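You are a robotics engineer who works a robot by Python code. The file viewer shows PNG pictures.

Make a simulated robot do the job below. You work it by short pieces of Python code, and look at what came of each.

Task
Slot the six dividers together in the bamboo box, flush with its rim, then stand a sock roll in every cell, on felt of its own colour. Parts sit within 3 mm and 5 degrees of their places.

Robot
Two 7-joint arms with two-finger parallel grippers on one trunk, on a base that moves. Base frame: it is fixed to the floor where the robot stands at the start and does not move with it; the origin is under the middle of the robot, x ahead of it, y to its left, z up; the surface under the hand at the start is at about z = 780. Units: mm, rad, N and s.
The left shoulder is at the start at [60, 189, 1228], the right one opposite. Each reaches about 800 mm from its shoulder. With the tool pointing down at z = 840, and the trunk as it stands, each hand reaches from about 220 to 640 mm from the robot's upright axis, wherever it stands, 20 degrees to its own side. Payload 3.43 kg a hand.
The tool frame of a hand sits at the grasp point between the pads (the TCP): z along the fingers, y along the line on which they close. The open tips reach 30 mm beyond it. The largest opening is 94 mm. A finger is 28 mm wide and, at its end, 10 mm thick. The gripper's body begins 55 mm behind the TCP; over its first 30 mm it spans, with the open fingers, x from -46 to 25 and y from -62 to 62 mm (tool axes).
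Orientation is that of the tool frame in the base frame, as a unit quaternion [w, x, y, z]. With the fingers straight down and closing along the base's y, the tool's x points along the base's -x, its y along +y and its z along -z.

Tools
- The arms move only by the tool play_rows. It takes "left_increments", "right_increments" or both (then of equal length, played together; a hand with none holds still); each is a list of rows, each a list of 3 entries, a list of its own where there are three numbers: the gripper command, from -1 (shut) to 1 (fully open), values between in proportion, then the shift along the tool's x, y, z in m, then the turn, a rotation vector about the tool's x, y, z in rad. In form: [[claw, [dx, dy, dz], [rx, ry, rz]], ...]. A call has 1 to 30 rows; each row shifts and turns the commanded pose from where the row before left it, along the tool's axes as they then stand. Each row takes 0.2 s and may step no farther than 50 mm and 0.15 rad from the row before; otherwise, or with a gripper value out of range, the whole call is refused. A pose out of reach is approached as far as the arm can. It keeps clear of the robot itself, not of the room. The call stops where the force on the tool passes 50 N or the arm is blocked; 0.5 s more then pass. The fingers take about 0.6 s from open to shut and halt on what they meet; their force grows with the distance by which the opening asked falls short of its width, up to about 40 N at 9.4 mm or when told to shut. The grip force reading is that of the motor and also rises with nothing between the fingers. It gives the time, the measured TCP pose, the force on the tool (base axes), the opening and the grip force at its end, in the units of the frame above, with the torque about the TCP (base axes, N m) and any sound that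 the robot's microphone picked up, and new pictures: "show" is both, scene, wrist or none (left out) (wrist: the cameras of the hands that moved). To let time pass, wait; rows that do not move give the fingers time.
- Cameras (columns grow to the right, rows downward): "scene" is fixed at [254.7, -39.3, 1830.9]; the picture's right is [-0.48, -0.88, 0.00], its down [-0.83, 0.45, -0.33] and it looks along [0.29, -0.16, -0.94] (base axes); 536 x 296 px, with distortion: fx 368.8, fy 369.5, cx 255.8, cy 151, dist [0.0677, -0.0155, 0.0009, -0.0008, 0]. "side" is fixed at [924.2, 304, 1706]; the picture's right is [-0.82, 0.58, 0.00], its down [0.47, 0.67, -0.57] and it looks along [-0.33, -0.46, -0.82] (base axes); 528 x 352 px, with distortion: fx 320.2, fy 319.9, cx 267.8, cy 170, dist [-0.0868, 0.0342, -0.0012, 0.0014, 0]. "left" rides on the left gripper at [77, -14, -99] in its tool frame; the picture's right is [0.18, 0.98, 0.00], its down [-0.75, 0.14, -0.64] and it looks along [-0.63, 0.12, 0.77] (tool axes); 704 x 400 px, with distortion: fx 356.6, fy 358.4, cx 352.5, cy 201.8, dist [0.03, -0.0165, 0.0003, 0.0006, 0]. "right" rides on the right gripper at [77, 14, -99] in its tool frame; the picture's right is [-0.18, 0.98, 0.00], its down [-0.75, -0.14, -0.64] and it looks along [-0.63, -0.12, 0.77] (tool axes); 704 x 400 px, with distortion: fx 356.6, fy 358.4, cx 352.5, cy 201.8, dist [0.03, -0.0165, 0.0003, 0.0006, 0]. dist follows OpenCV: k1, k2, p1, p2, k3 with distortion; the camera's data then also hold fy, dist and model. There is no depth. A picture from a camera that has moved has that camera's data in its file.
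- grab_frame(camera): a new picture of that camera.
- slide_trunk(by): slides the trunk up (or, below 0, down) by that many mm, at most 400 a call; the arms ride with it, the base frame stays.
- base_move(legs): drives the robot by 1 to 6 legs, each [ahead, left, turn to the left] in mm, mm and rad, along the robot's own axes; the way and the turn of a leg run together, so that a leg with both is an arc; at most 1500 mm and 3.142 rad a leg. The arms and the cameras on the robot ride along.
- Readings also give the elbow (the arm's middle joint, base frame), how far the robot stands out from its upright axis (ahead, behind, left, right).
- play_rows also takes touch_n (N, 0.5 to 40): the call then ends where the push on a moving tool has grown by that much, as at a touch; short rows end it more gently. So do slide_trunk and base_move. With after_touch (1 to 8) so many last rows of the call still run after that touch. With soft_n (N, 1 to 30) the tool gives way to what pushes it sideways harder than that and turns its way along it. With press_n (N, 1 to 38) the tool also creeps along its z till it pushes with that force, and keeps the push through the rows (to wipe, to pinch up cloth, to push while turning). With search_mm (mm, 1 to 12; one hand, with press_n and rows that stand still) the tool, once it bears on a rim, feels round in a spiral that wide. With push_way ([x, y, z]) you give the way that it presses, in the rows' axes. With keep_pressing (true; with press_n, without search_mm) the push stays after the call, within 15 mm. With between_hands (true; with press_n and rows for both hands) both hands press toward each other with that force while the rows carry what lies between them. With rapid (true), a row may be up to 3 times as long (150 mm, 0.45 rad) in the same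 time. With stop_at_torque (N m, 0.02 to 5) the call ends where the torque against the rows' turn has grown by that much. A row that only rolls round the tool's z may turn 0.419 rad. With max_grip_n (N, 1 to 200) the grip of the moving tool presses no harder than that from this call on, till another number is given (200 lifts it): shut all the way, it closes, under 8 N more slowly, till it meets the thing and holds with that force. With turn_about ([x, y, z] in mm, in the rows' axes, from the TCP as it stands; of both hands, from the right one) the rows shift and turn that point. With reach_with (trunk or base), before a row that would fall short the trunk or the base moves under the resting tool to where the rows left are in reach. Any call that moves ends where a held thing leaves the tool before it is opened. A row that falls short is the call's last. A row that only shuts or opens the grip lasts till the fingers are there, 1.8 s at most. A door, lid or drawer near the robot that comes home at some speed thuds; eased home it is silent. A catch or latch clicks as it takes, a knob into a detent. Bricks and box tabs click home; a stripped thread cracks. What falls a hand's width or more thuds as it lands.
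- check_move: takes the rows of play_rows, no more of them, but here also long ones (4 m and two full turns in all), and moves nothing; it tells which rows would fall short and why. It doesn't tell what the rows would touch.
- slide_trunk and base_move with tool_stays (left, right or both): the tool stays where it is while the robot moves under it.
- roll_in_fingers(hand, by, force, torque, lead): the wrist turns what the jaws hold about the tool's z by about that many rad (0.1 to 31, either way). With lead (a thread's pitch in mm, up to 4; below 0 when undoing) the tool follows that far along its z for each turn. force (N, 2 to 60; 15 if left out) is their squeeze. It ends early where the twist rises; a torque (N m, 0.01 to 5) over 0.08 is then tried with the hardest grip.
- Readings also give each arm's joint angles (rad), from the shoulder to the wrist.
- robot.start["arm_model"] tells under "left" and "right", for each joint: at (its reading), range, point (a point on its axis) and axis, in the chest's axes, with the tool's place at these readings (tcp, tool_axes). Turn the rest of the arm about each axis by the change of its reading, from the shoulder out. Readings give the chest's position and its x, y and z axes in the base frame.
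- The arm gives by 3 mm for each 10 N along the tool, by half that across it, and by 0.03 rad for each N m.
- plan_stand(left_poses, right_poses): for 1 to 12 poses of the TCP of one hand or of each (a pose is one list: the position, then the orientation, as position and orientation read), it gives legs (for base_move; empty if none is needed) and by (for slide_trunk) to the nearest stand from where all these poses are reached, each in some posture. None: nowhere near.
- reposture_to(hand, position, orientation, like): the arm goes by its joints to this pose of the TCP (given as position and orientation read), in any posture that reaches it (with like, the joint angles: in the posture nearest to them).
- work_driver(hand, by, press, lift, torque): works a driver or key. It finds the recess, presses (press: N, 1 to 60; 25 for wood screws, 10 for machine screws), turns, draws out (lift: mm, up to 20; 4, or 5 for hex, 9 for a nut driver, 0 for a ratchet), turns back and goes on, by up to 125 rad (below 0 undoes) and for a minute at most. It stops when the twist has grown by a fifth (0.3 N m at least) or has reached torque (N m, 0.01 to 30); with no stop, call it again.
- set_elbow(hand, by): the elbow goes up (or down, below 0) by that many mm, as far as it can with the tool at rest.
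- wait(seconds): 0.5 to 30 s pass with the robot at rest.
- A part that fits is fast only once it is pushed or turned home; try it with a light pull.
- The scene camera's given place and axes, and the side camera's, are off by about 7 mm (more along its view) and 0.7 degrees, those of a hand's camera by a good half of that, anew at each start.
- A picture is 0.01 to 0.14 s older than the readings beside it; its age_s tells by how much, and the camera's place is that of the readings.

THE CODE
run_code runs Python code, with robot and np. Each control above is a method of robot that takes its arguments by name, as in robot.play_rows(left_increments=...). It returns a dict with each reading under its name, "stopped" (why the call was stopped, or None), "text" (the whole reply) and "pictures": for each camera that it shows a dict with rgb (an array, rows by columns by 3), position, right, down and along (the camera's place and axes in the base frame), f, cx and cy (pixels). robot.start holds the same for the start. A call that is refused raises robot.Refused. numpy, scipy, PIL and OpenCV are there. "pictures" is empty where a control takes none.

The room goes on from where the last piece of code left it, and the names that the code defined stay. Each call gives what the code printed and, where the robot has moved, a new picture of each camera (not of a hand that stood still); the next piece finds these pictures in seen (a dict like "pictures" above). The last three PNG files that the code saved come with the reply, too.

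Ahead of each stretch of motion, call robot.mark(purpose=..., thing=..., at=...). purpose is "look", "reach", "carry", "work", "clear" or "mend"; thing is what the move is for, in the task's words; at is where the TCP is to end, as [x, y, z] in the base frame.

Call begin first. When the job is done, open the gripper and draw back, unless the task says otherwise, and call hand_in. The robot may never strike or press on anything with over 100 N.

Request:
begin()

```text
The code runs in /workdir/runs/start0.
t: 0.0
left_position: [437.2, 154.2, 977.9]
left_orientation: [-0.001, 0.0, 1.0, 0.0]
left_contact_force: [-0.9, -0.1, -0.1]
left_torque: [-0.01, 0.0, 0.05]
left_gripper_width: 93.9
left_gripper_force: 0.0
left_joint angles: [-0.091, 0.571, 0.438, 1.726, 0.0, 0.405, 0.091]
left_elbow: [300.3, 166.9, 1418.2]
right_position: [398.5, -502.5, 979.9]
right_orientation: [-0.001, 0.0, 1.0, 0.0]
right_contact_force: [0.3, -0.9, -0.3]
right_torque: [0.01, -0.05, 0.01]
right_gripper_width: 93.9
right_gripper_force: 0.0
right_joint angles: [0.75, 0.784, 0.33, 1.382, 0.0, 0.648, -0.75]
right_elbow: [254.3, -372.8, 1381.6]
trunk travel left (down, up): [-800.0, 190.0]
robot x, y, heading: [-1.5, -0.8, 0.0]
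stands out: [483.0, 230.0, 259.0, 565.0]
chest position: [2.2, -0.7, 1229.3]
chest axes: [[1.0, 0.0, -0.0009], [0.0, 1.0, 0.0005], [0.0009, -0.0005, 1.0]]
at 0 s; pictures: scene, right, left, side
```

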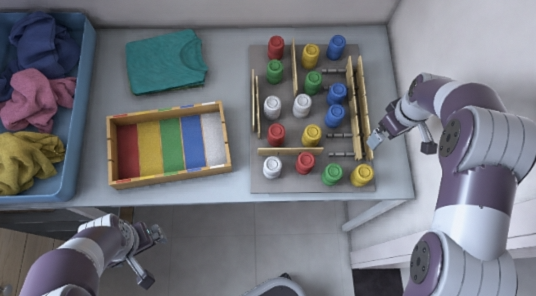

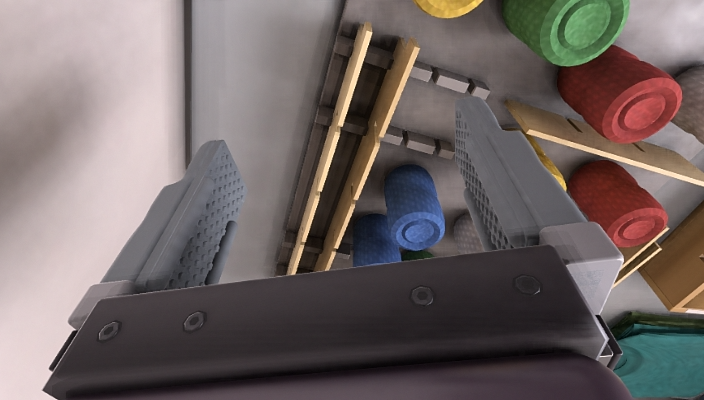

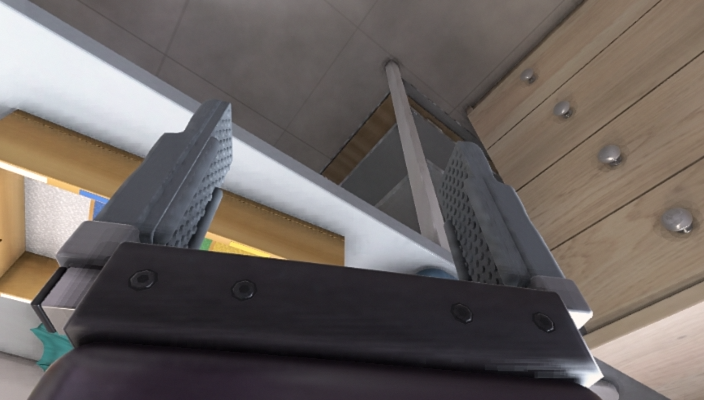

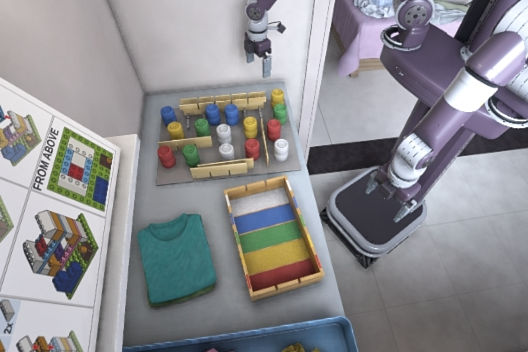

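```python
from PIL import Image
import cv2, json
print(robot.start.keys())
P=robot.start['pictures']
for k,v in P.items():
    print(k,{a:(b if a!='rgb' else b.shape) for a,b in v.items()})
print(robot.start['arm_model'])
def up(rgb,box,s,name):
    im=Image.fromarray(rgb).crop(box); im=im.resize((im.width*s,im.height*s),Image.BICUBIC); im.save(name)
up(P['scene']['rgb'],(230,10,410,210),6,'a.png')
up(P['scene']['rgb'],(90,80,250,210),7,'b.png')
up(P['side']['rgb'],(140,70,340,310),5,'c.png')
```

```text
dict_keys(['stopped', 'text', 't', 'left_position', 'left_orientation', 'left_contact_force', 'left_torque', 'left_gripper_width', 'left_gripper_force', 'left_joint angles', 'left_elbow', 'right_position', 'right_orientation', 'right_contact_force', 'right_torque', 'right_gripper_width', 'right_gripper_force', 'right_joint angles', 'right_elbow', 'trunk travel left (down, up)', 'robot x, y, heading', 'stands out', 'chest position', 'chest axes', 'pictures', 'arm_model'])
scene {'position': array([ 254.7,  -39.3, 1830.9]), 'right': array([-0.4814, -0.8765,  0.    ]), 'down': array([-0.8265,  0.4539, -0.3329]), 'along': array([ 0.2918, -0.1603, -0.9429]), 'f': 368.8, 'cx': 255.8, 'cy': 151.0, 'fy': 369.5, 'dist': array([ 0.0677, -0.0155,  0.0009, -0.0008,  0.    ]), 'model': 'radial', 'age_s': 0.078, 'rgb': (296, 536, 3)}
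right {'position': array([ 320.2, -487.8, 1079.7]), 'right': array([1.845e-01, 9.828e-01, 8.000e-04]), 'down': array([ 0.7541, -0.1422,  0.6411]), 'along': array([ 0.6303, -0.1177, -0.7675]), 'f': 356.6, 'cx': 352.5, 'cy': 201.8, 'fy': 358.4, 'dist': array([ 0.03  , -0.0165,  0.0003,  0.0006,  0.    ]), 'model': 'radial', 'age_s': 0.042, 'rgb': (400, 704, 3)}
left {'position': array([ 361.1,  139.1, 1077.4]), 'right': array([-1.844e-01,  9.828e-01, -9.000e-04]), 'down': array([0.7545, 0.1421, 0.6407]), 'along': array([ 0.6299,  0.1176, -0.7678]), 'f': 356.6, 'cx': 352.5, 'cy': 201.8, 'fy': 358.4, 'dist': array([ 0.03  , -0.0165,  0.0003,  0.0006,  0.    ]), 'model': 'radial', 'age_s': 0.028, 'rgb': (400, 704, 3)}
side {'position': array([ 924.2,  304. , 1706. ]), 'right': array([-0.8172,  0.5764,  0.    ]), 'down': array([ 0.4744,  0.6726, -0.568 ]), 'along': array([-0.3274, -0.4641, -0.8231]), 'f': 320.2, 'cx': 267.8, 'cy': 170.0, 'fy': 319.9, 'dist': array([-0.0868,  0.0342, -0.0012,  0.0014,  0.    ]), 'model': 'radial', 'age_s': 0.116, 'rgb': (352, 528, 3)}
{'left': {'at': [-0.09128, 0.57142, 0.43825, 1.72665, 0.0, 0.40527, 0.09128], 'range': [[-2.25147, 2.25147], [-0.31416, 2.70526], [-0.45379, 1.65806], [0.03491, 2.56563], [-2.86234, 2.86234], [-2.00713, 0.95993], [-3.00197, 3.00197]], 'point': [[59.0, 189.4, -101.4], [58.9, 189.5, -1.4], [144.3, 181.7, 132.2], [296.5, 167.8, 187.5], [362.2, 161.8, 121.7], [434.6, 155.1, -47.3], [434.7, 155.0, -117.3]], 'axis': [[-0.0009, 0.0005, 1.0], [0.0912, 0.9958, -0.0005], [0.0912, 0.9958, -0.0005], [0.0912, 0.9958, -0.0005], [-0.3935, 0.0365, 0.9186], [0.0913, 0.9958, -0.0004], [-0.0009, 0.0005, 1.0]], 'slides': [False, False, False, False, False, False, False], 'tcp': [434.8, 154.9, -252.3], 'tool_axes': [[-1.0, 0.0001, -0.0009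], [0.0001, 1.0, -0.0005], [0.0009, -0.0005, -1.0]]}, 'right': {'at': [0.74997, 0.7833, 0.32969, 1.38143, -0.00017, 0.64717, -0.74979], 'range': [[-2.25147, 2.25147], [-0.31416, 2.70526], [-0.45379, 1.65806], [0.03491, 2.56563], [-2.86234, 2.86234], [-2.00713, 0.95993], [-3.00197, 3.00197]], 'point': [[59.0, -188.2, -101.2], [58.9, -188.2, -1.2], [140.8, -264.5, 111.4], [256.2, -372.0, 150.6], [314.6, -426.4, 102.5], [395.9, -502.1, -44.1], [396.0, -502.1, -114.1]], 'axis': [[0.0009, -0.0005, -1.0], [0.6816, 0.7317, 0.0002], [0.6816, 0.7317, 0.0002], [0.6816, 0.7317, 0.0002], [0.4419, -0.4114, -0.7972], [0.6815, 0.7318, 0.0001], [0.0008, -0.0006, -1.0]], 'slides': [False, False, False, False, False, False, False], 'tcp': [396.1, -502.2, -249.1], 'tool_axes': [[-1.0, 0.0, -0.0008], [0.0, 1.0, -0.0006], [0.0008, -0.0006, -1.0]]}}
at 0 s; pictures: a.png, b.png, c.png
```

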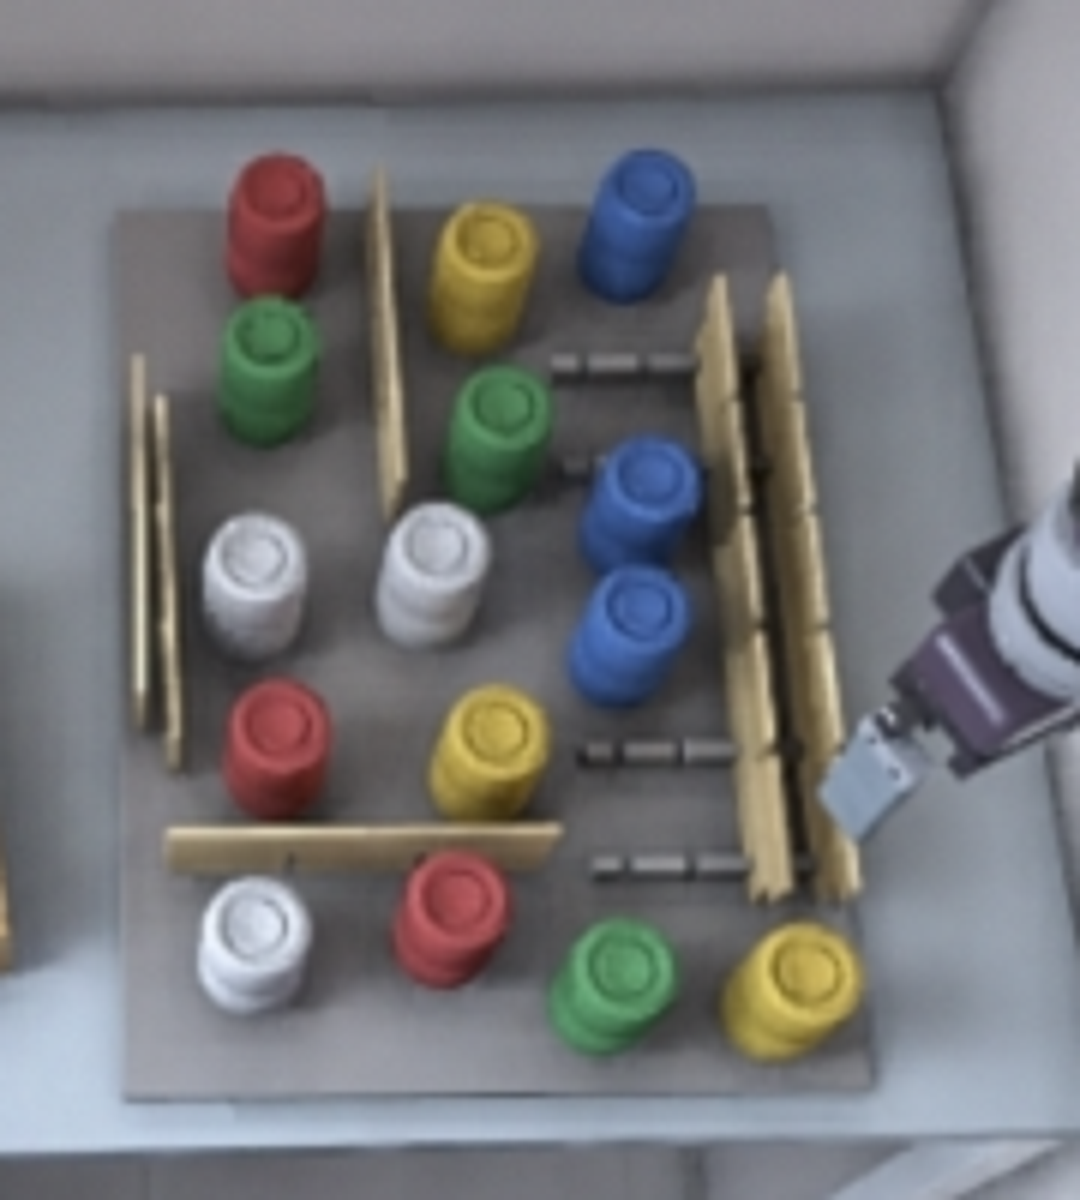

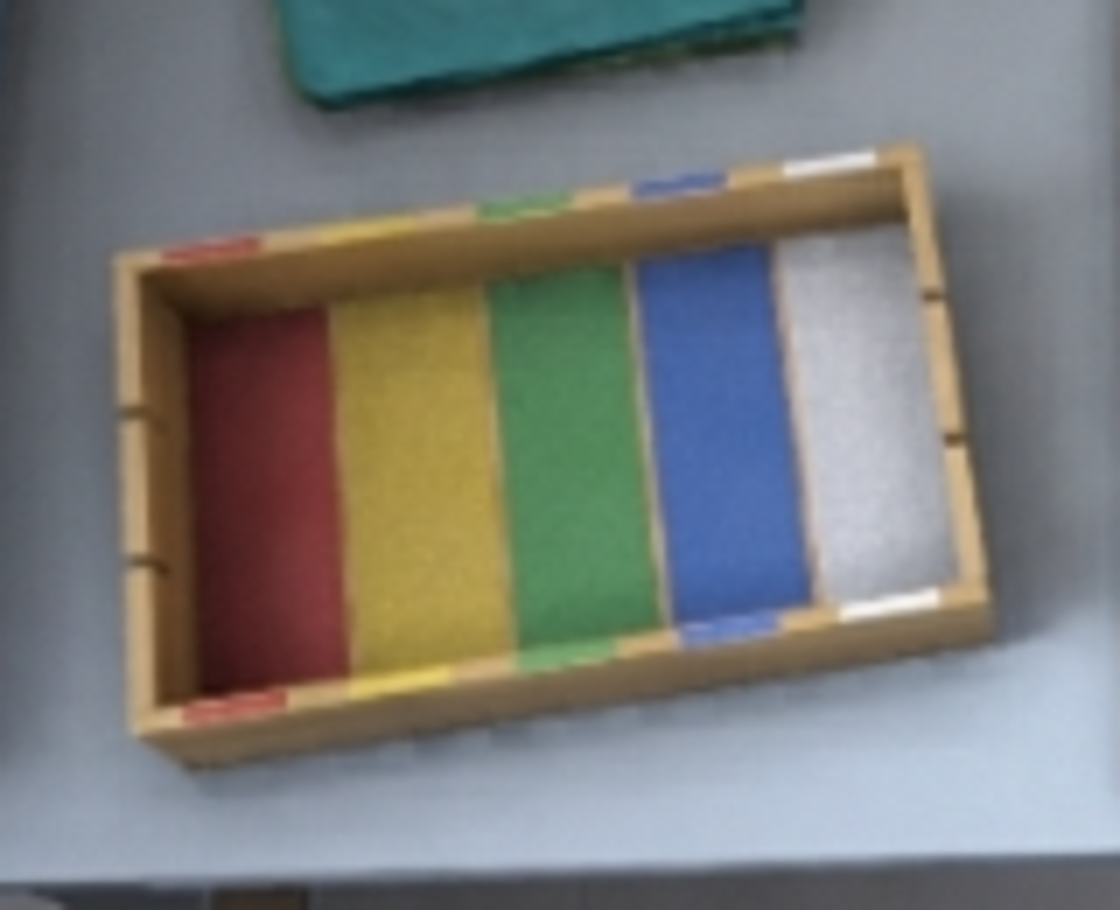

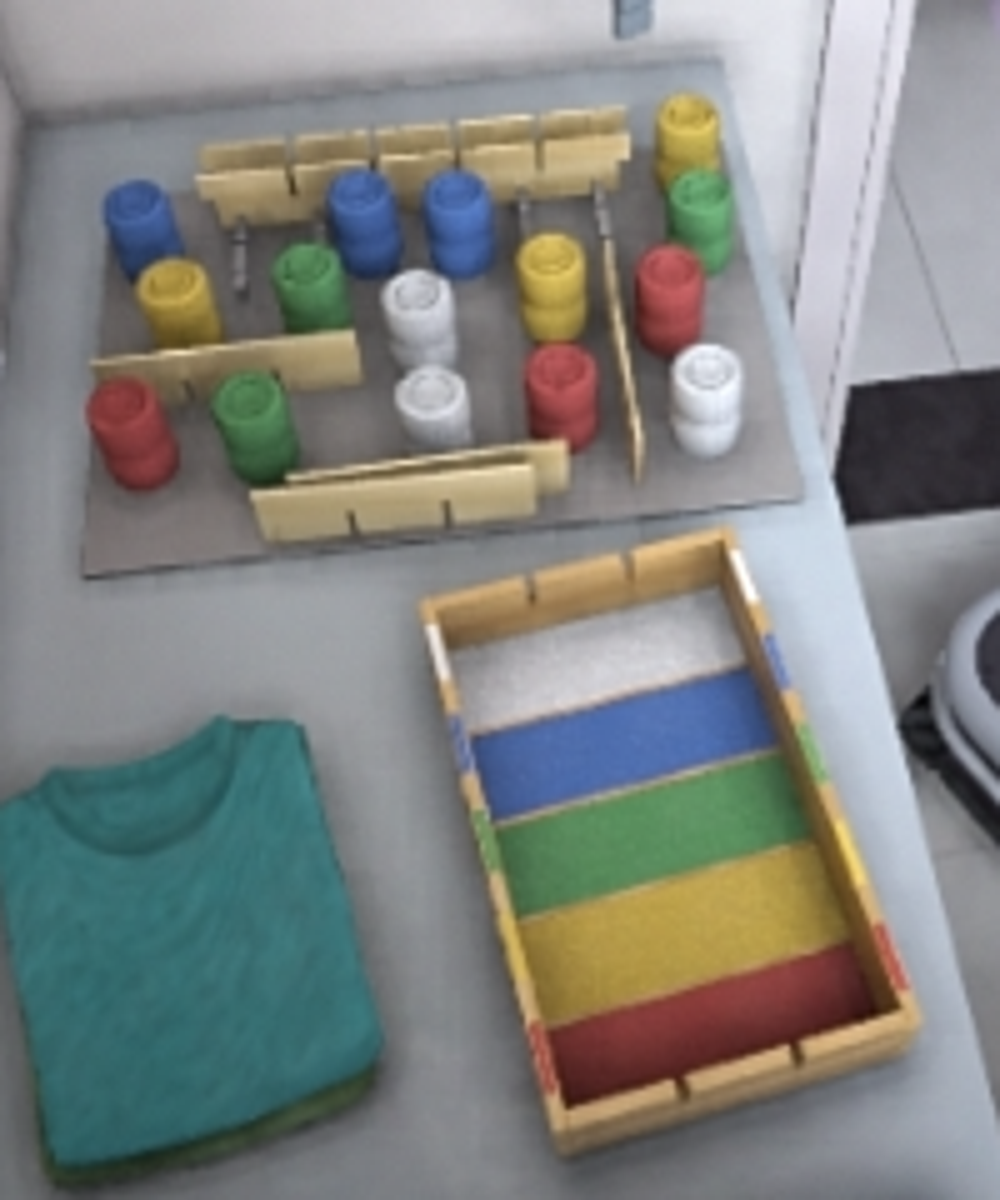

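```python
from scipy.spatial.transform import Rotation as Rot
from scipy.optimize import least_squares
def Kmat(c): return np.array([[c['f'],0,c['cx']],[0,c['fy'],c['cy']],[0,0,1.]])
def Rc(c): return np.array([c['right'],c['down'],c['along']])
def ray(c,uv):
    uv=np.array(uv,float).reshape(-1,1,2)
    n=cv2.undistortPoints(uv,Kmat(c),np.array(c['dist'],float)).reshape(-1,2)
    d=np.c_[n,np.ones(len(n))]@Rc(c)
    return d/np.linalg.norm(d,axis=1)[:,None]
def onz(c,uv,z):
    d=ray(c,uv); t=(z-c['position'][2])/d[:,2]
    r=c['position']+d*t[:,None]
    return r[0] if np.ndim(uv)==1 else r
def proj(c,X):
    X=np.array(X,float); one=X.ndim==1
    p=(X.reshape(-1,3)-c['position'])@Rc(c).T
    x=p[:,0]/p[:,2];y=p[:,1]/p[:,2];k1,k2,p1,p2,k3=c['dist']
    r2=x*x+y*y;q=1+k1*r2+k2*r2*r2+k3*r2**3
    xd=x*q+2*p1*x*y+p2*(r2+2*x*x); yd=y*q+p1*(r2+2*y*y)+2*p2*x*y
    o=np.c_[xd*c['f']+c['cx'],yd*c['fy']+c['cy']]
    return o[0] if one else o
def tri(obs):
    A=np.zeros((3,3));b=np.zeros(3)
    for c,uv in obs:
        d=ray(c,uv)[0];M=np.eye(3)-np.outer(d,d);A+=M;b+=M@c['position']
    X=np.linalg.solve(A,b)
    return X,[np.round(proj(c,X)-np.array(uv),1) for c,uv in obs]
r=robot.grab_frame(camera='scene'); print(r.keys(), r['text'])
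def avg(cam,n=8):
    fs=[robot.grab_frame(camera=cam)['pictures'][cam] for i in range(n)]
    c=dict(fs[-1]); c['rgb']=np.mean([f['rgb'].astype(float) for f in fs],0).round().astype(np.uint8)
    return c
S0=avg('scene',12); D0=avg('side',12); R0=avg('right',4); L0=avg('left',4)
def crop(c,box,s,name,pts=None,lines=None,grid=10,gamma=1.0):
    rgb=c['rgb'] if isinstance(c,dict) else c
    x0,y0,x1,y1=box
    im=cv2.resize(rgb[y0:y1,x0:x1],None,fx=s,fy=s,interpolation=cv2.INTER_CUBIC)
    if gamma!=1: im=(255*(im/255.)**gamma).astype(np.uint8)
    im=np.ascontiguousarray(im)
    T=lambda p:(int(round(((p[0]-x0+.5)*s-.5)*16)),int(round(((p[1]-y0+.5)*s-.5)*16)))
    if grid:
        for u in range((x0//grid+1)*grid,x1,grid):
            a=T((u,y0))[0]//16; cv2.line(im,(a,0),(a,8),(255,255,0),1); cv2.putText(im,str(u),(a-12,20),0,0.38,(255,255,0),1)
        for v in range((y0//grid+1)*grid,y1,grid):
            a=T((x0,v))[1]//16; cv2.line(im,(0,a),(8,a),(255,255,0),1); cv2.putText(im,str(v),(10,a+4),0,0.38,(255,255,0),1)
    if pts is not None:
        for p in pts: cv2.circle(im,T(p),40,(255,0,255),1,cv2.LINE_AA,4)
    if lines is not None:
        for l in lines:
            for a,b in zip(l[:-1],l[1:]): cv2.line(im,T(a),T(b),(0,255,255),1,cv2.LINE_AA,4)
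    Image.fromarray(im).save(name)
crop(S0,(240,25,390,200),7,'a.png')
crop(D0,(145,75,315,195),7,'b.png')
crop(R0,(260,0,704,320),3,'c.png',grid=20)
```

```text
dict_keys(['stopped', 'text', 'taken', 'pictures']) taken
at 0 s; pictures: a.png, b.png, c.png
```

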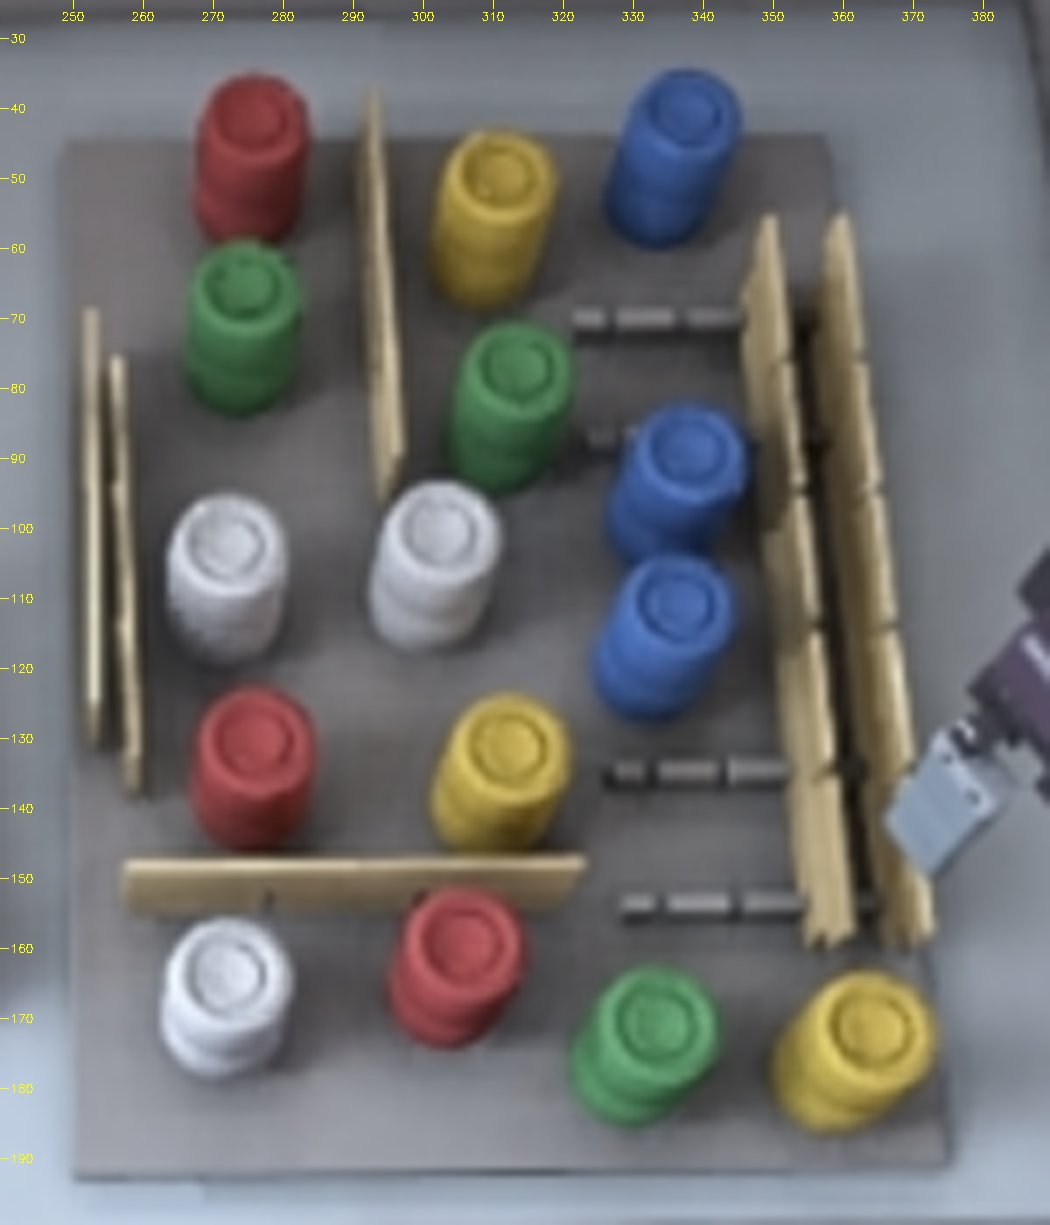

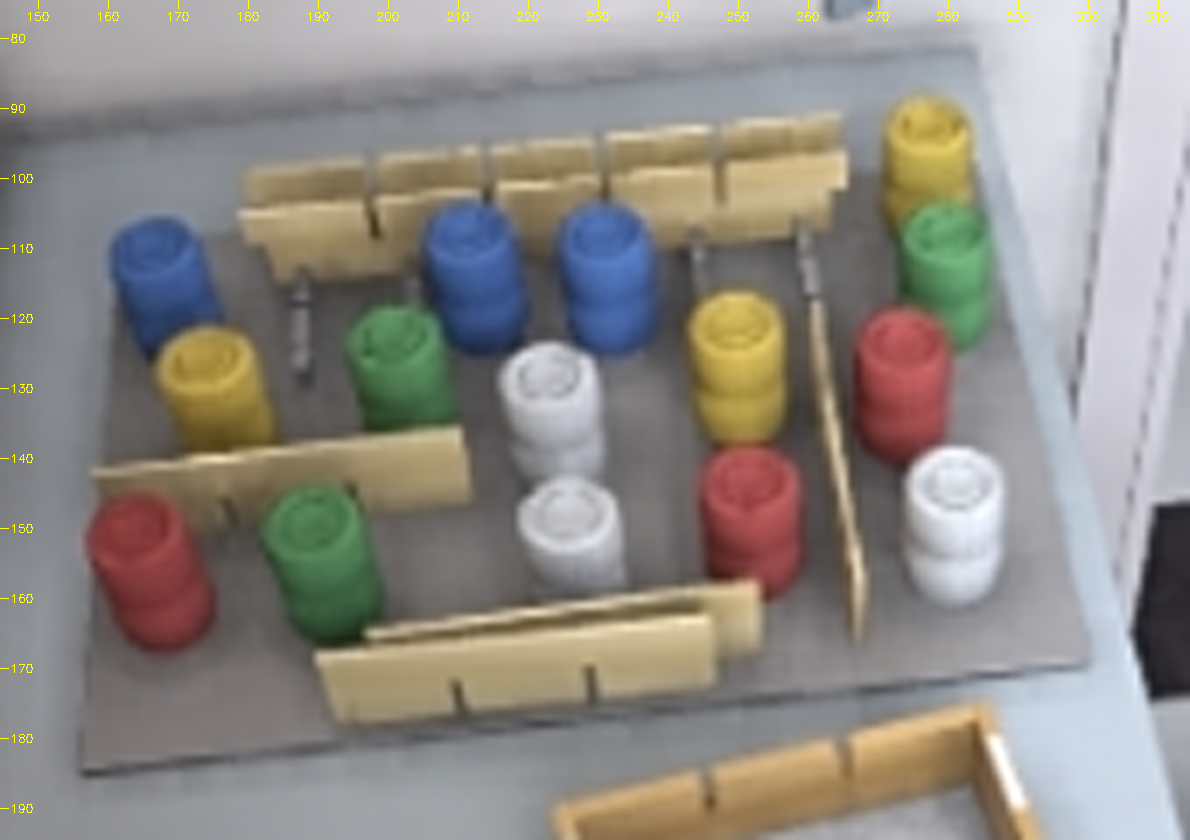

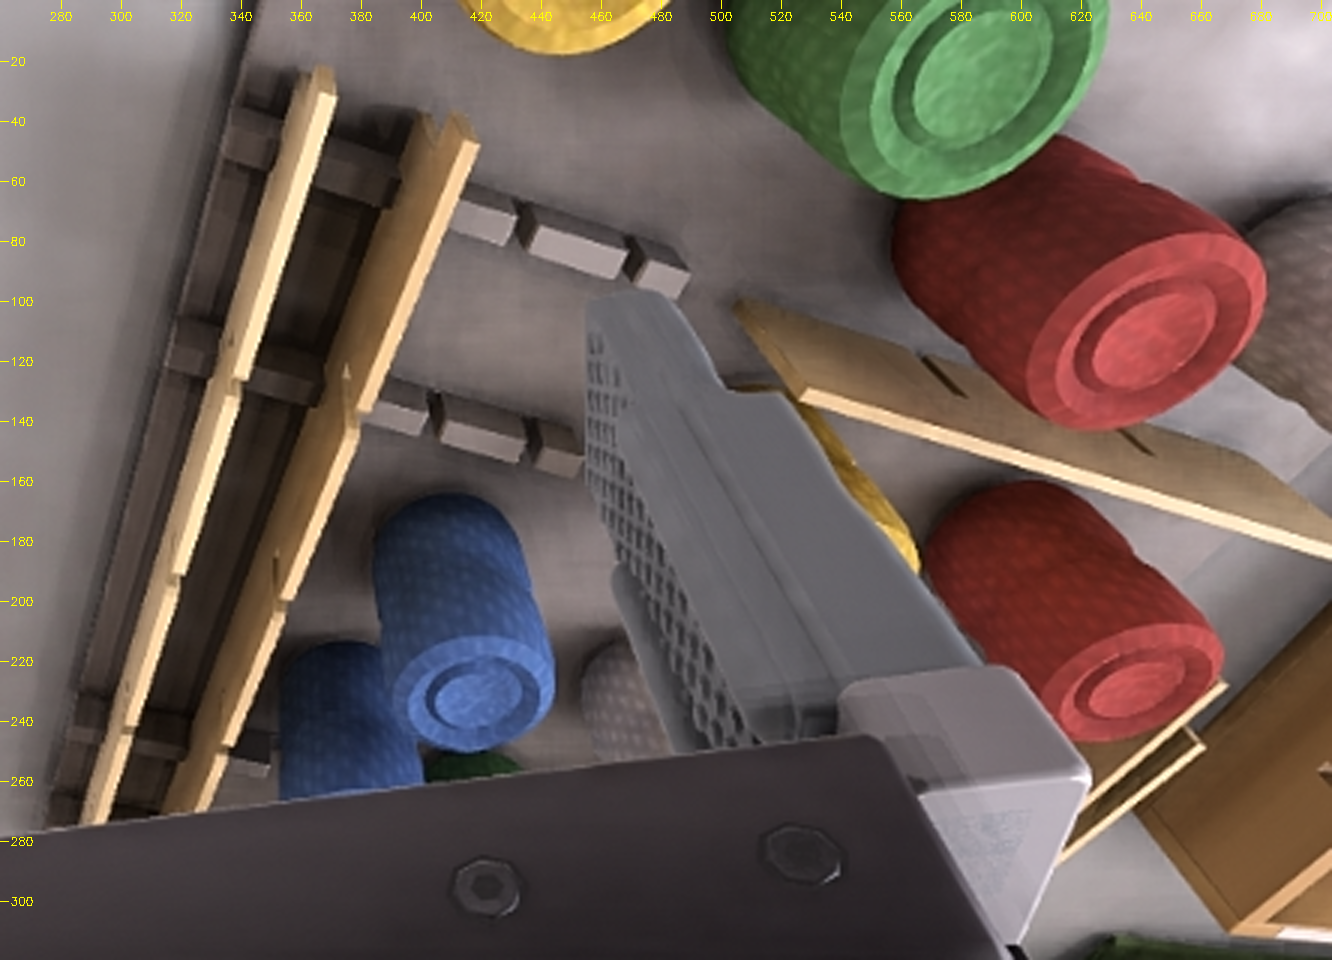

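```python
crop(S0,(100,92,240,196),8,'a.png')
crop(D0,(215,168,335,308),8,'b.png')
crop(L0,(0,80,400,400),3,'c.png',grid=20)
```

```text
at 0 s; pictures: a.png, b.png, c.png
```

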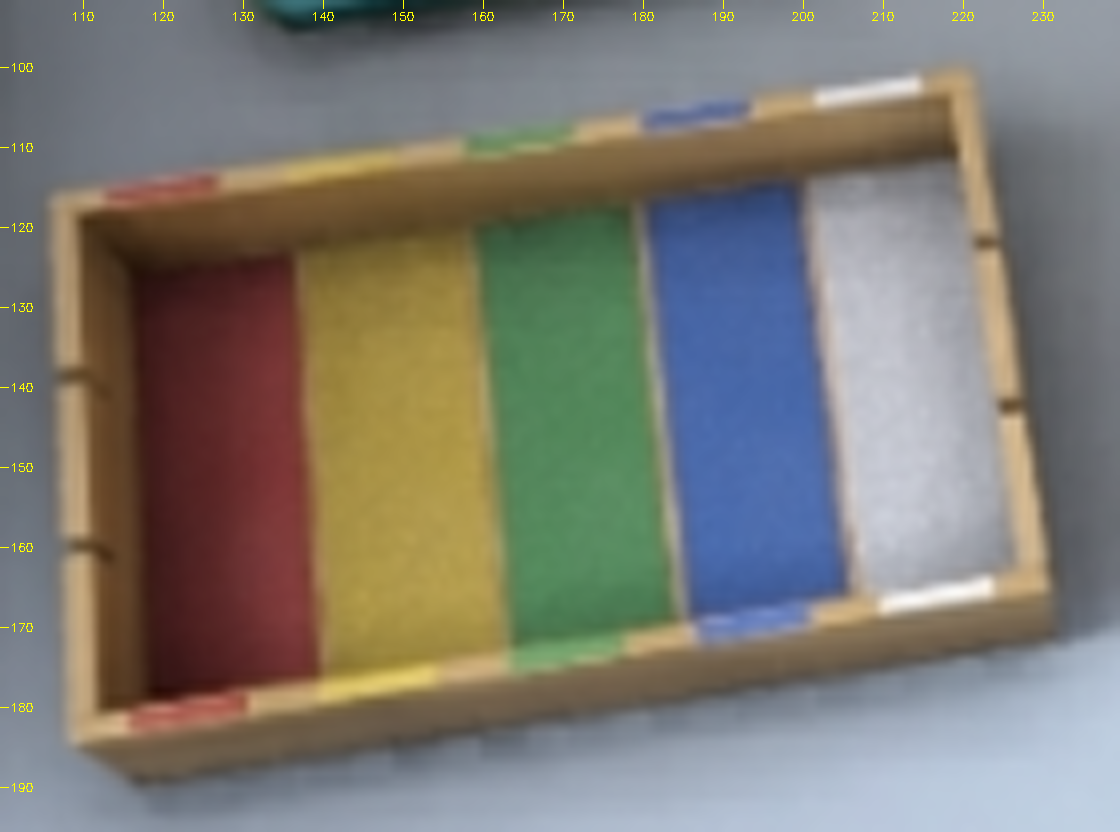

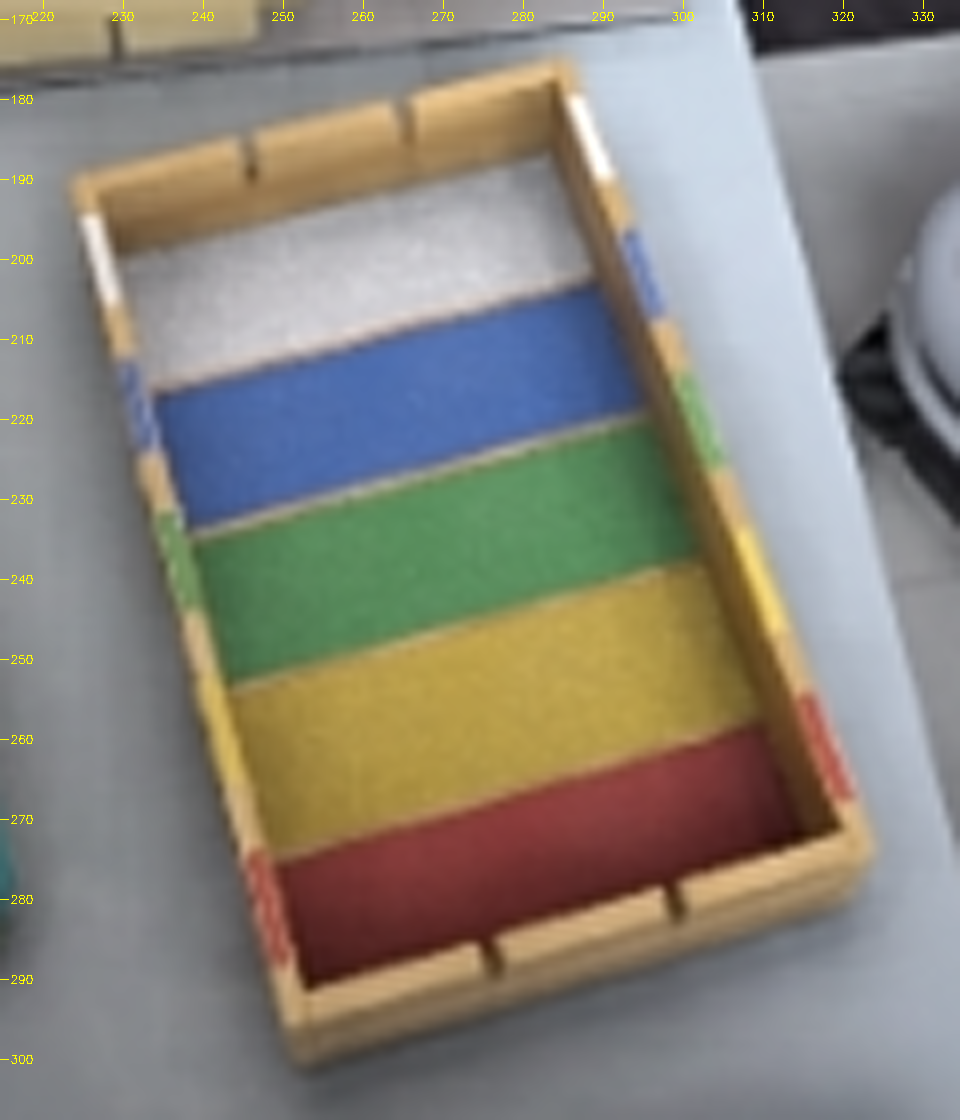

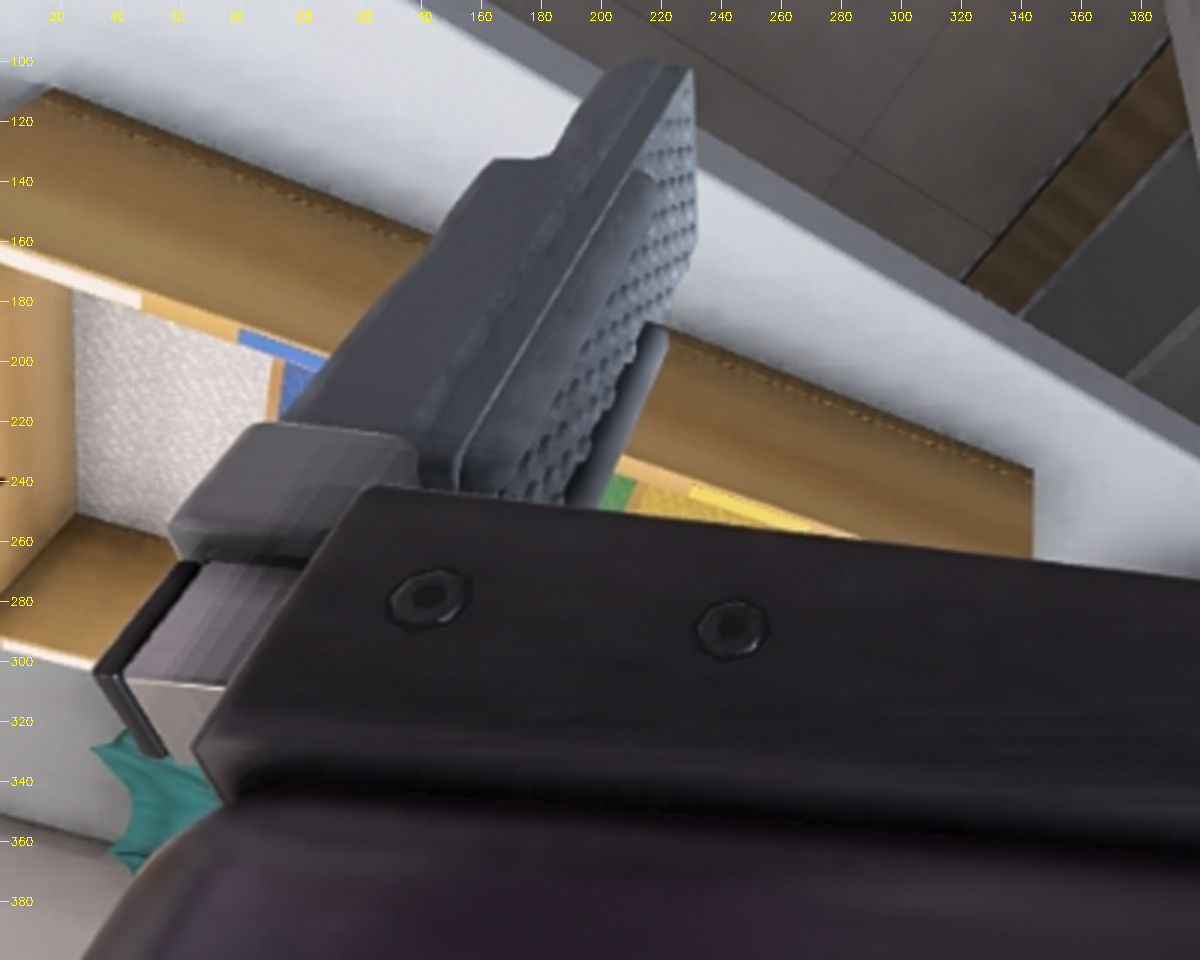

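```python
def px(o,s): return lambda X,Y:(o[0]+(X+.5)/s-.5,o[1]+(Y+.5)/s-.5)
sa=px((240,25),7); db=px((145,75),7); rc=px((260,0),3); sb=px((100,92),8); dbx=px((215,168),8); lc=px((0,80),3)
F={}
def add(n,**k):
    F.setdefault(n,{}).update(k)
for n,a,b in [('red1',(254,118),(135,528)),('green1',(245,290),(313,520)),('yellow1',(500,178),(205,358)),('blue1',(690,115),(157,245)),
 ('green2',(518,370),(395,340)),('blue2',(692,452),(468,232)),('white1',(228,545),(567,510)),('white2',(442,532),(548,375)),('blue3',(680,605),(606,232)),
 ('red2',(256,740),(750,478)),('yellow2',(510,748),(737,322)),('white3',(228,975),(956,482)),('red3',(464,942),(903,342)),('green3',(657,1025),(947,230)),('yellow3',(872,1028),(928,122)),
 ('mat_fl',(63,142),(82,772)),('mat_nl',(74,1178),(1088,660)),
 ('sA_far',(91,311),(316,654)),('sA_near',(94,703),(712,617)),('sB_far',(117,357),(366,632)),('sB_near',(133,762),(758,584)),
 ('sC_far',(375,92),(93,471)),('sC_near',(398,455),(461,430)),('sD_l',(124,863),(858,570)),('sD_r',(586,861),(815,300)),
 ('L1_far',(770,217),(239,213)),('L1_near',(848,925),(846,155)),('L2_far',(842,216),(244,173)),('L2_near',(928,922),(841,117))]:
    add(n,S=sa(*a),D=db(*b))
add('blue3',R=rc(478,696));add('red3',R=rc(1150,342));add('red2',R=rc(1140,688));add('green3',R=rc(982,72))
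add('sD_r',R=rc(804,394));add('L1_near',R=rc(470,141));add('L2_near',R=rc(326,93));add('sB_near',R=rc(1224,683));add('sA_near',R=rc(1202,744))
for n,a,b in [('b_fl',(50,196),(283,1026)),('b_fr',(972,68),(72,180)),('b_nr',(1050,588),(572,58)),('b_nl',(68,742),(874,848)),
  ('n_fl',(68,376),(487,950)),('n_nl',(79,547),(674,893)),('n_fr',(986,242),(246,143)),('n_nr',(1009,405),(402,106)),
  ('w_f',(868,91),(101,258)),('w_n',(936,595),(591,137)),('r_f',(161,189),(268,906)),('r_n',(189,710),(826,747)),('g_f',(520,141),(179,560)),('g_n',(566,654),(699,419)),('bl_f',(695,115),(138,405)),('bl_n',(752,623),(645,274))]:
    add(n,S=sb(*a),D=dbx(*b))
add('bb_nr',S=sb(1056,632),L=lc(52,87)); add('bb_nl',S=sb(138,783),L=lc(1033,469),D=dbx(858,897))
cams0={'S':S0,'D':D0,'R':R0,'L':L0}
def adj(c,p):
    c=dict(c); R=Rot.from_rotvec(p[3:6]).as_matrix()
    M=Rc(c); u,_,vt=np.linalg.svd(M); M=u@vt
    c['position']=c['position']+p[:3]@M
    M=R.T@M
    c['right'],c['down'],c['along']=M
    return c
names=list(F)
X0=np.array([tri([(cams0[k],v) for k,v in F[n].items()])[0] for n in names])
pri={'S':np.array([4,4,6,.008,.008,.008]),'D':np.array([4,4,6,.008,.008,.008]),'R':np.array([2.2,2.2,3,.005,.005,.005]),'L':np.array([2.2,2.2,3,.005,.005,.005])}
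ck=list(cams0)
rolls=[n for n in names if n[:-1] in('red','green','yellow','blue','white')]
rim=[n for n in names if n[:2] in('b_','n_','w_','r_','g_') or n[:3]=='bl_']
def res(p):
    cs={k:adj(cams0[k],p[6*i:6*i+6]) for i,k in enumerate(ck)}
    X=p[24:].reshape(-1,3); r=[p[6*i:6*i+6]/pri[k] for i,k in enumerate(ck)]
    for n,x in zip(names,X):
        for k,v in F[n].items(): r.append((proj(cs[k],x)-v)/(0.35 if k in'SD' else 0.8))
    for g in (rolls,rim,[n for n in names if n[0]=='s'],[n for n in names if n[0]=='L']):
        z=np.array([X[names.index(n),2] for n in g]); r.append((z-z.mean())/0.5)
    return np.concatenate(r)
sol=least_squares(res,np.r_[np.zeros(24),X0.ravel()],loss='soft_l1')
np.set_printoptions(precision=3,suppress=True,linewidth=160)
print(sol.x[:24].reshape(4,6),sol.cost)
cs={k:adj(cams0[k],sol.x[6*i:6*i+6]) for i,k in enumerate(ck)}
W=dict(zip(names,sol.x[24:].reshape(-1,3)))
for n,x0 in zip(names,X0): print(n,W[n].round(1),x0.round(1),[ (proj(cs[k],W[n])-v).round(1) for k,v in F[n].items()])
```

```text
[[-0.837  2.233  2.014 -0.001  0.007 -0.007]
 [-4.202  3.224  4.206 -0.005  0.001  0.003]
 [-0.572  0.962 -0.567 -0.     0.002 -0.001]
 [ 0.599 -0.417 -2.139  0.     0.     0.002]] 29.454772886097423
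red1 [ 833.8 -434.   860.3] [ 830.  -425.5  878.8] [array([0.1, 0.1]), array([-0.1,  0.2])]
green1 [ 760.6 -388.   860.2] [ 758.  -380.2  878.5] [array([ 0.1, -0.1]), array([0.1, 0.2])]
yellow1 [ 756.9 -514.   860.2] [ 754.5 -505.3  876.9] [array([ 0. , -0.2]), array([0.2, 0.1])]
blue1 [ 743.6 -603.4  860.2] [ 740.9 -593.   877.6] [array([0. , 0.1]), array([-0.1,  0. ])]
green2 [ 671.6 -470.5  860.1] [ 670.3 -462.5  875.7] [array([-0.2, -0. ]), array([-0. , -0.4])]
blue2 [ 603.3 -514.8  860.1] [ 602.7 -505.6  877. ] [array([-0.1, -0.1]), array([ 0.1, -0.2])]
white1 [ 658.1 -322.   860.2] [ 656.7 -314.5  879.8] [array([ 0.1, -0.1]), array([0.1, 0.2])]
white2 [ 620.9 -403.   860.2] [ 620.1 -394.7  878.2] [array([-0.1, -0. ]), array([-0. , -0.1])]
blue3 [ 545.2 -471.5  860.3] [ 543.3 -470.1  866.6] [array([-0.2,  0.2]), array([-0.1,  0. ]), array([-0.3, -0. ])]
red2 [ 575.8 -287.9  860.4] [ 574.7 -288.   865.5] [array([-0.1,  0.2]), array([0.1, 0.1]), array([-0.4,  0. ])]
yellow2 [ 524.3 -377.4  860.2] [ 524.8 -368.7  879.9] [array([0., 0.]), array([-0.,  0.])]
white3 [ 495.2 -229.6  860.1] [ 496.5 -223.3  879. ] [array([-0.1, -0.1]), array([ 0.1, -0.2])]
red3 [ 462.8 -318.7  860. ] [ 462.1 -318.1  864.8] [array([ 0. , -0.2]), array([-0.1, -0.3]), array([ 0.2, -0. ])]
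green3 [ 397.9 -367.7  860.1] [ 397.4 -367.   867. ] [array([ 0.2, -0.2]), array([0.1, 0.1]), array([0.1, 0. ])]
yellow3 [ 357.2 -439.9  860.2] [ 360.8 -428.7  882.7] [array([ 0.1, -0.1]), array([0.1, 0.2])]
mat_fl [ 910.3 -377.9  785.1] [ 906.1 -370.3  803.9] [array([-0. ,  0.1]), array([-0.1, -0. ])]
mat_nl [ 468.9 -147.3  781.6] [ 471.5 -141.8  804.5] [array([ 0.2, -0.3]), array([0.7, 0.2])]
sA_far [ 793.1 -330.5  841.4] [ 789.9 -322.8  861.4] [array([ 0.2, -0.1]), array([0.1, 0.3])]
sA_near [ 628.9 -242.4  841.2] [ 628.1 -242.4  845.3] [array([0., 0.]), array([ 0. , -0.1]), array([0.1, 0.2])]
sB_far [ 767.6 -329.1  841.4] [ 764.9 -321.7  860.5] [array([0.1, 0. ]), array([-0. ,  0.1])]
sB_near [ 600.3 -245.5  841.2] [ 599.  -245.2  845.2] [array([ 0.1, -0.8]), array([ 0.1, -0.1]), array([ 0.3, -0.2])]
sC_far [ 832.4 -496.8  841.3] [ 829.4 -489.   857.3] [array([-0. , -0.2]), array([ 0.2, -0. ])]
sC_near [ 668.7 -412.4  841.3] [ 667.3 -404.1  859.5] [array([-0., -0.]), array([ 0. , -0.1])]
sD_l [ 560.4 -220.2  841.5] [ 559.9 -212.9  868.5] [array([0.3, 0.1]), array([-0. ,  1.3])]
sD_r [ 473.5 -383.7  841.4] [ 471.8 -383.1  847.8] [array([-0.6, -0. ]), array([-0.3, -0.3]), array([-0.2, -0.5])]
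L1_far [ 691.6 -616.6  843.1] [ 689.9 -606.5  860.1] [array([ 0. , -0.2]), array([0.2, 0.1])]
L1_near [ 397.8 -461.3  843.2] [ 397.4 -459.   853.1] [array([-0.1,  0.6]), array([-0., -0.]), array([-0.1,  0.3])]
L2_far [ 676.1 -644.2  843.2] [ 674.3 -632.8  861. ] [array([0., 0.]), array([-0.,  0.])]
L2_near [ 382.9 -489.7  843.1] [ 382.7 -486.   854.6] [array([0., 1.]), array([-0.4, -0.2]), array([0.1, 0.2])]
b_fl [854.8 118.6 841.3] [851.1 120.  863.7] [array([ 0. , -0.1]), array([0.1, 0. ])]
b_fr [ 744.6 -196.3  841.3] [ 742.6 -191.   859.4] [array([-0.2,  0.1]), array([-0.1, -0.3])]
b_nr [ 551.2 -129.2  841.3] [ 551.8 -123.9  861.4] [array([-0.2,  0.2]), array([-0.3, -0.3])]
b_nl [661.  185.8 841.4] [660.6 186.  865.4] [array([ 0.2, -0.1]), array([0.1, 0.2])]
n_fl [786.3 137.7 841.4] [783.7 138.8 864.6] [array([ 0.3, -0.2]), array([0.3, 0.2])]
n_nl [724.8 158.  841.3] [723.3 158.8 864.3] [array([ 0. , -0.1]), array([0.1, 0. ])]
n_fr [ 679.7 -169.9  841.3] [ 678.5 -164.5  860.8] [array([-0. , -0.1]), array([ 0.1, -0. ])]
n_nr [ 619.5 -148.5  841.3] [ 619.1 -143.4  860.9] [array([-0. , -0.2]), array([ 0.1, -0.1])]
w_f [ 754.  -158.8  841.4] [ 751.6 -153.5  861.5] [array([0. , 0.1]), array([-0.1,  0. ])]
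w_n [567.8 -93.7 841.3] [568.3 -89.  862.7] [array([-0. ,  0.1]), array([-0.1, -0. ])]
r_f [837.8  83.2 841.4] [834.3  85.2 864.7] [array([0.1, 0.2]), array([-0.2,  0.1])]
r_n [652.  147.9 841.3] [651.6 148.9 864. ] [array([-0.3,  0.2]), array([-0.3, -0.2])]
g_f [795.6 -37.7 841.3] [792.8 -34.  862.1] [array([-0.1,  0.1]), array([-0.1, -0. ])]
g_n [609.6  27.1 841.4] [609.7  29.9 863.8] [array([ 0.1, -0.1]), array([0.1, 0.1])]
bl_f [775.2 -98.2 841.3] [772.6 -93.8 861.4] [array([-0.1,  0.1]), array([-0.1, -0.1])]
bl_n [588.8 -33.1 841.4] [589.  -29.2 863.6] [array([-0. ,  0.2]), array([-0.2,  0. ])]
bb_nr [ 555.1 -130.   776.7] [ 558.1 -126.5  779.7] [array([-0.1, -0.1]), array([-0.1, -0.2])]
bb_nl [659.3 185.3 778.6] [657.  185.4 790. ] [array([-0.1,  0.6]), array([0.2, 0.2]), array([-0.8, -0.1])]
at 0 s; pictures: none, as the robot has not moved
```

```python
import time
crop(S0,(0,0,536,296),3,'a.png',grid=20)
crop(D0,(0,0,528,352),3,'b.png',grid=20)
th=np.radians(-27.6); TX=np.array([np.cos(th),np.sin(th),0]);TY=np.array([-np.sin(th),np.cos(th),0])
def tf(p): return np.array([p@TX,p@TY,p[2]]).round(1)
for n in names: print(n,tf(W[n]))
for n,uv in dict(edge_l=(80,205),edge_r=(415,197),far_r=(387,24),far_l=(100,27)).items():
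    p=onz(cs['S'],uv,780); print(n,p.round(),tf(p))
```

```text
red1 [940.    1.6 860.3]
green1 [853.9   8.5 860.2]
yellow1 [ 908.9 -104.8  860.2]
blue1 [ 938.5 -190.3  860.2]
green2 [ 813.1 -105.8  860.1]
blue2 [ 773.2 -176.7  860.1]
white1 [732.4  19.5 860.2]
white2 [737.  -69.5 860.2]
blue3 [ 701.6 -165.3  860.3]
red2 [643.7  11.6 860.4]
yellow2 [639.5 -91.6 860.2]
white3 [545.2  25.9 860.1]
red3 [557.8 -68.  860. ]
green3 [ 523.  -141.5  860.1]
yellow3 [ 520.4 -224.4  860.2]
mat_fl [981.8  86.8 785.1]
mat_nl [483.8  86.7 781.6]
sA_far [856.   74.6 841.4]
sA_near [669.7  76.5 841.2]
sB_far [832.7  64.  841.4]
sB_near [645.7  60.5 841.2]
sC_far [967.9 -54.6 841.3]
sC_near [783.7 -55.7 841.3]
sD_l [598.6  64.5 841.5]
sD_r [ 597.3 -120.7  841.4]
L1_far [ 898.6 -226.   843.1]
L1_near [ 566.2 -224.5  843.2]
L2_far [ 897.7 -257.6  843.2]
L2_near [ 566.1 -256.6  843.1]
b_fl [702.6 501.1 841.3]
b_fr [750.8 171.  841.3]
b_nr [548.3 140.9 841.3]
b_nl [499.7 470.9 841.4]
n_fl [633.1 486.3 841.4]
n_nl [569.1 475.8 841.3]
n_fr [681.1 164.4 841.3]
n_nr [617.8 155.4 841.3]
w_f [741.8 208.6 841.4]
w_n [546.6 180.  841.3]
r_f [703.9 461.9 841.4]
r_n [509.2 433.2 841.3]
g_f [722.5 335.2 841.3]
g_n [527.7 306.4 841.4]
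bl_f [732.4 272.1 841.3]
bl_n [537.1 243.4 841.4]
bb_nr [552.2 141.9 776.7]
bb_nl [498.5 469.7 778.6]
edge_l [667. 289. 780.] [457.3 565.3 780. ]
edge_r [ 234. -557.  780.] [ 465.9 -385.1  780. ]
far_r [ 762. -831.  780.] [1060.5 -383.1  780. ]
far_l [1205.   26.  780.] [1055.7  580.9  780. ]
at 0 s; pictures: a.png, b.png
```

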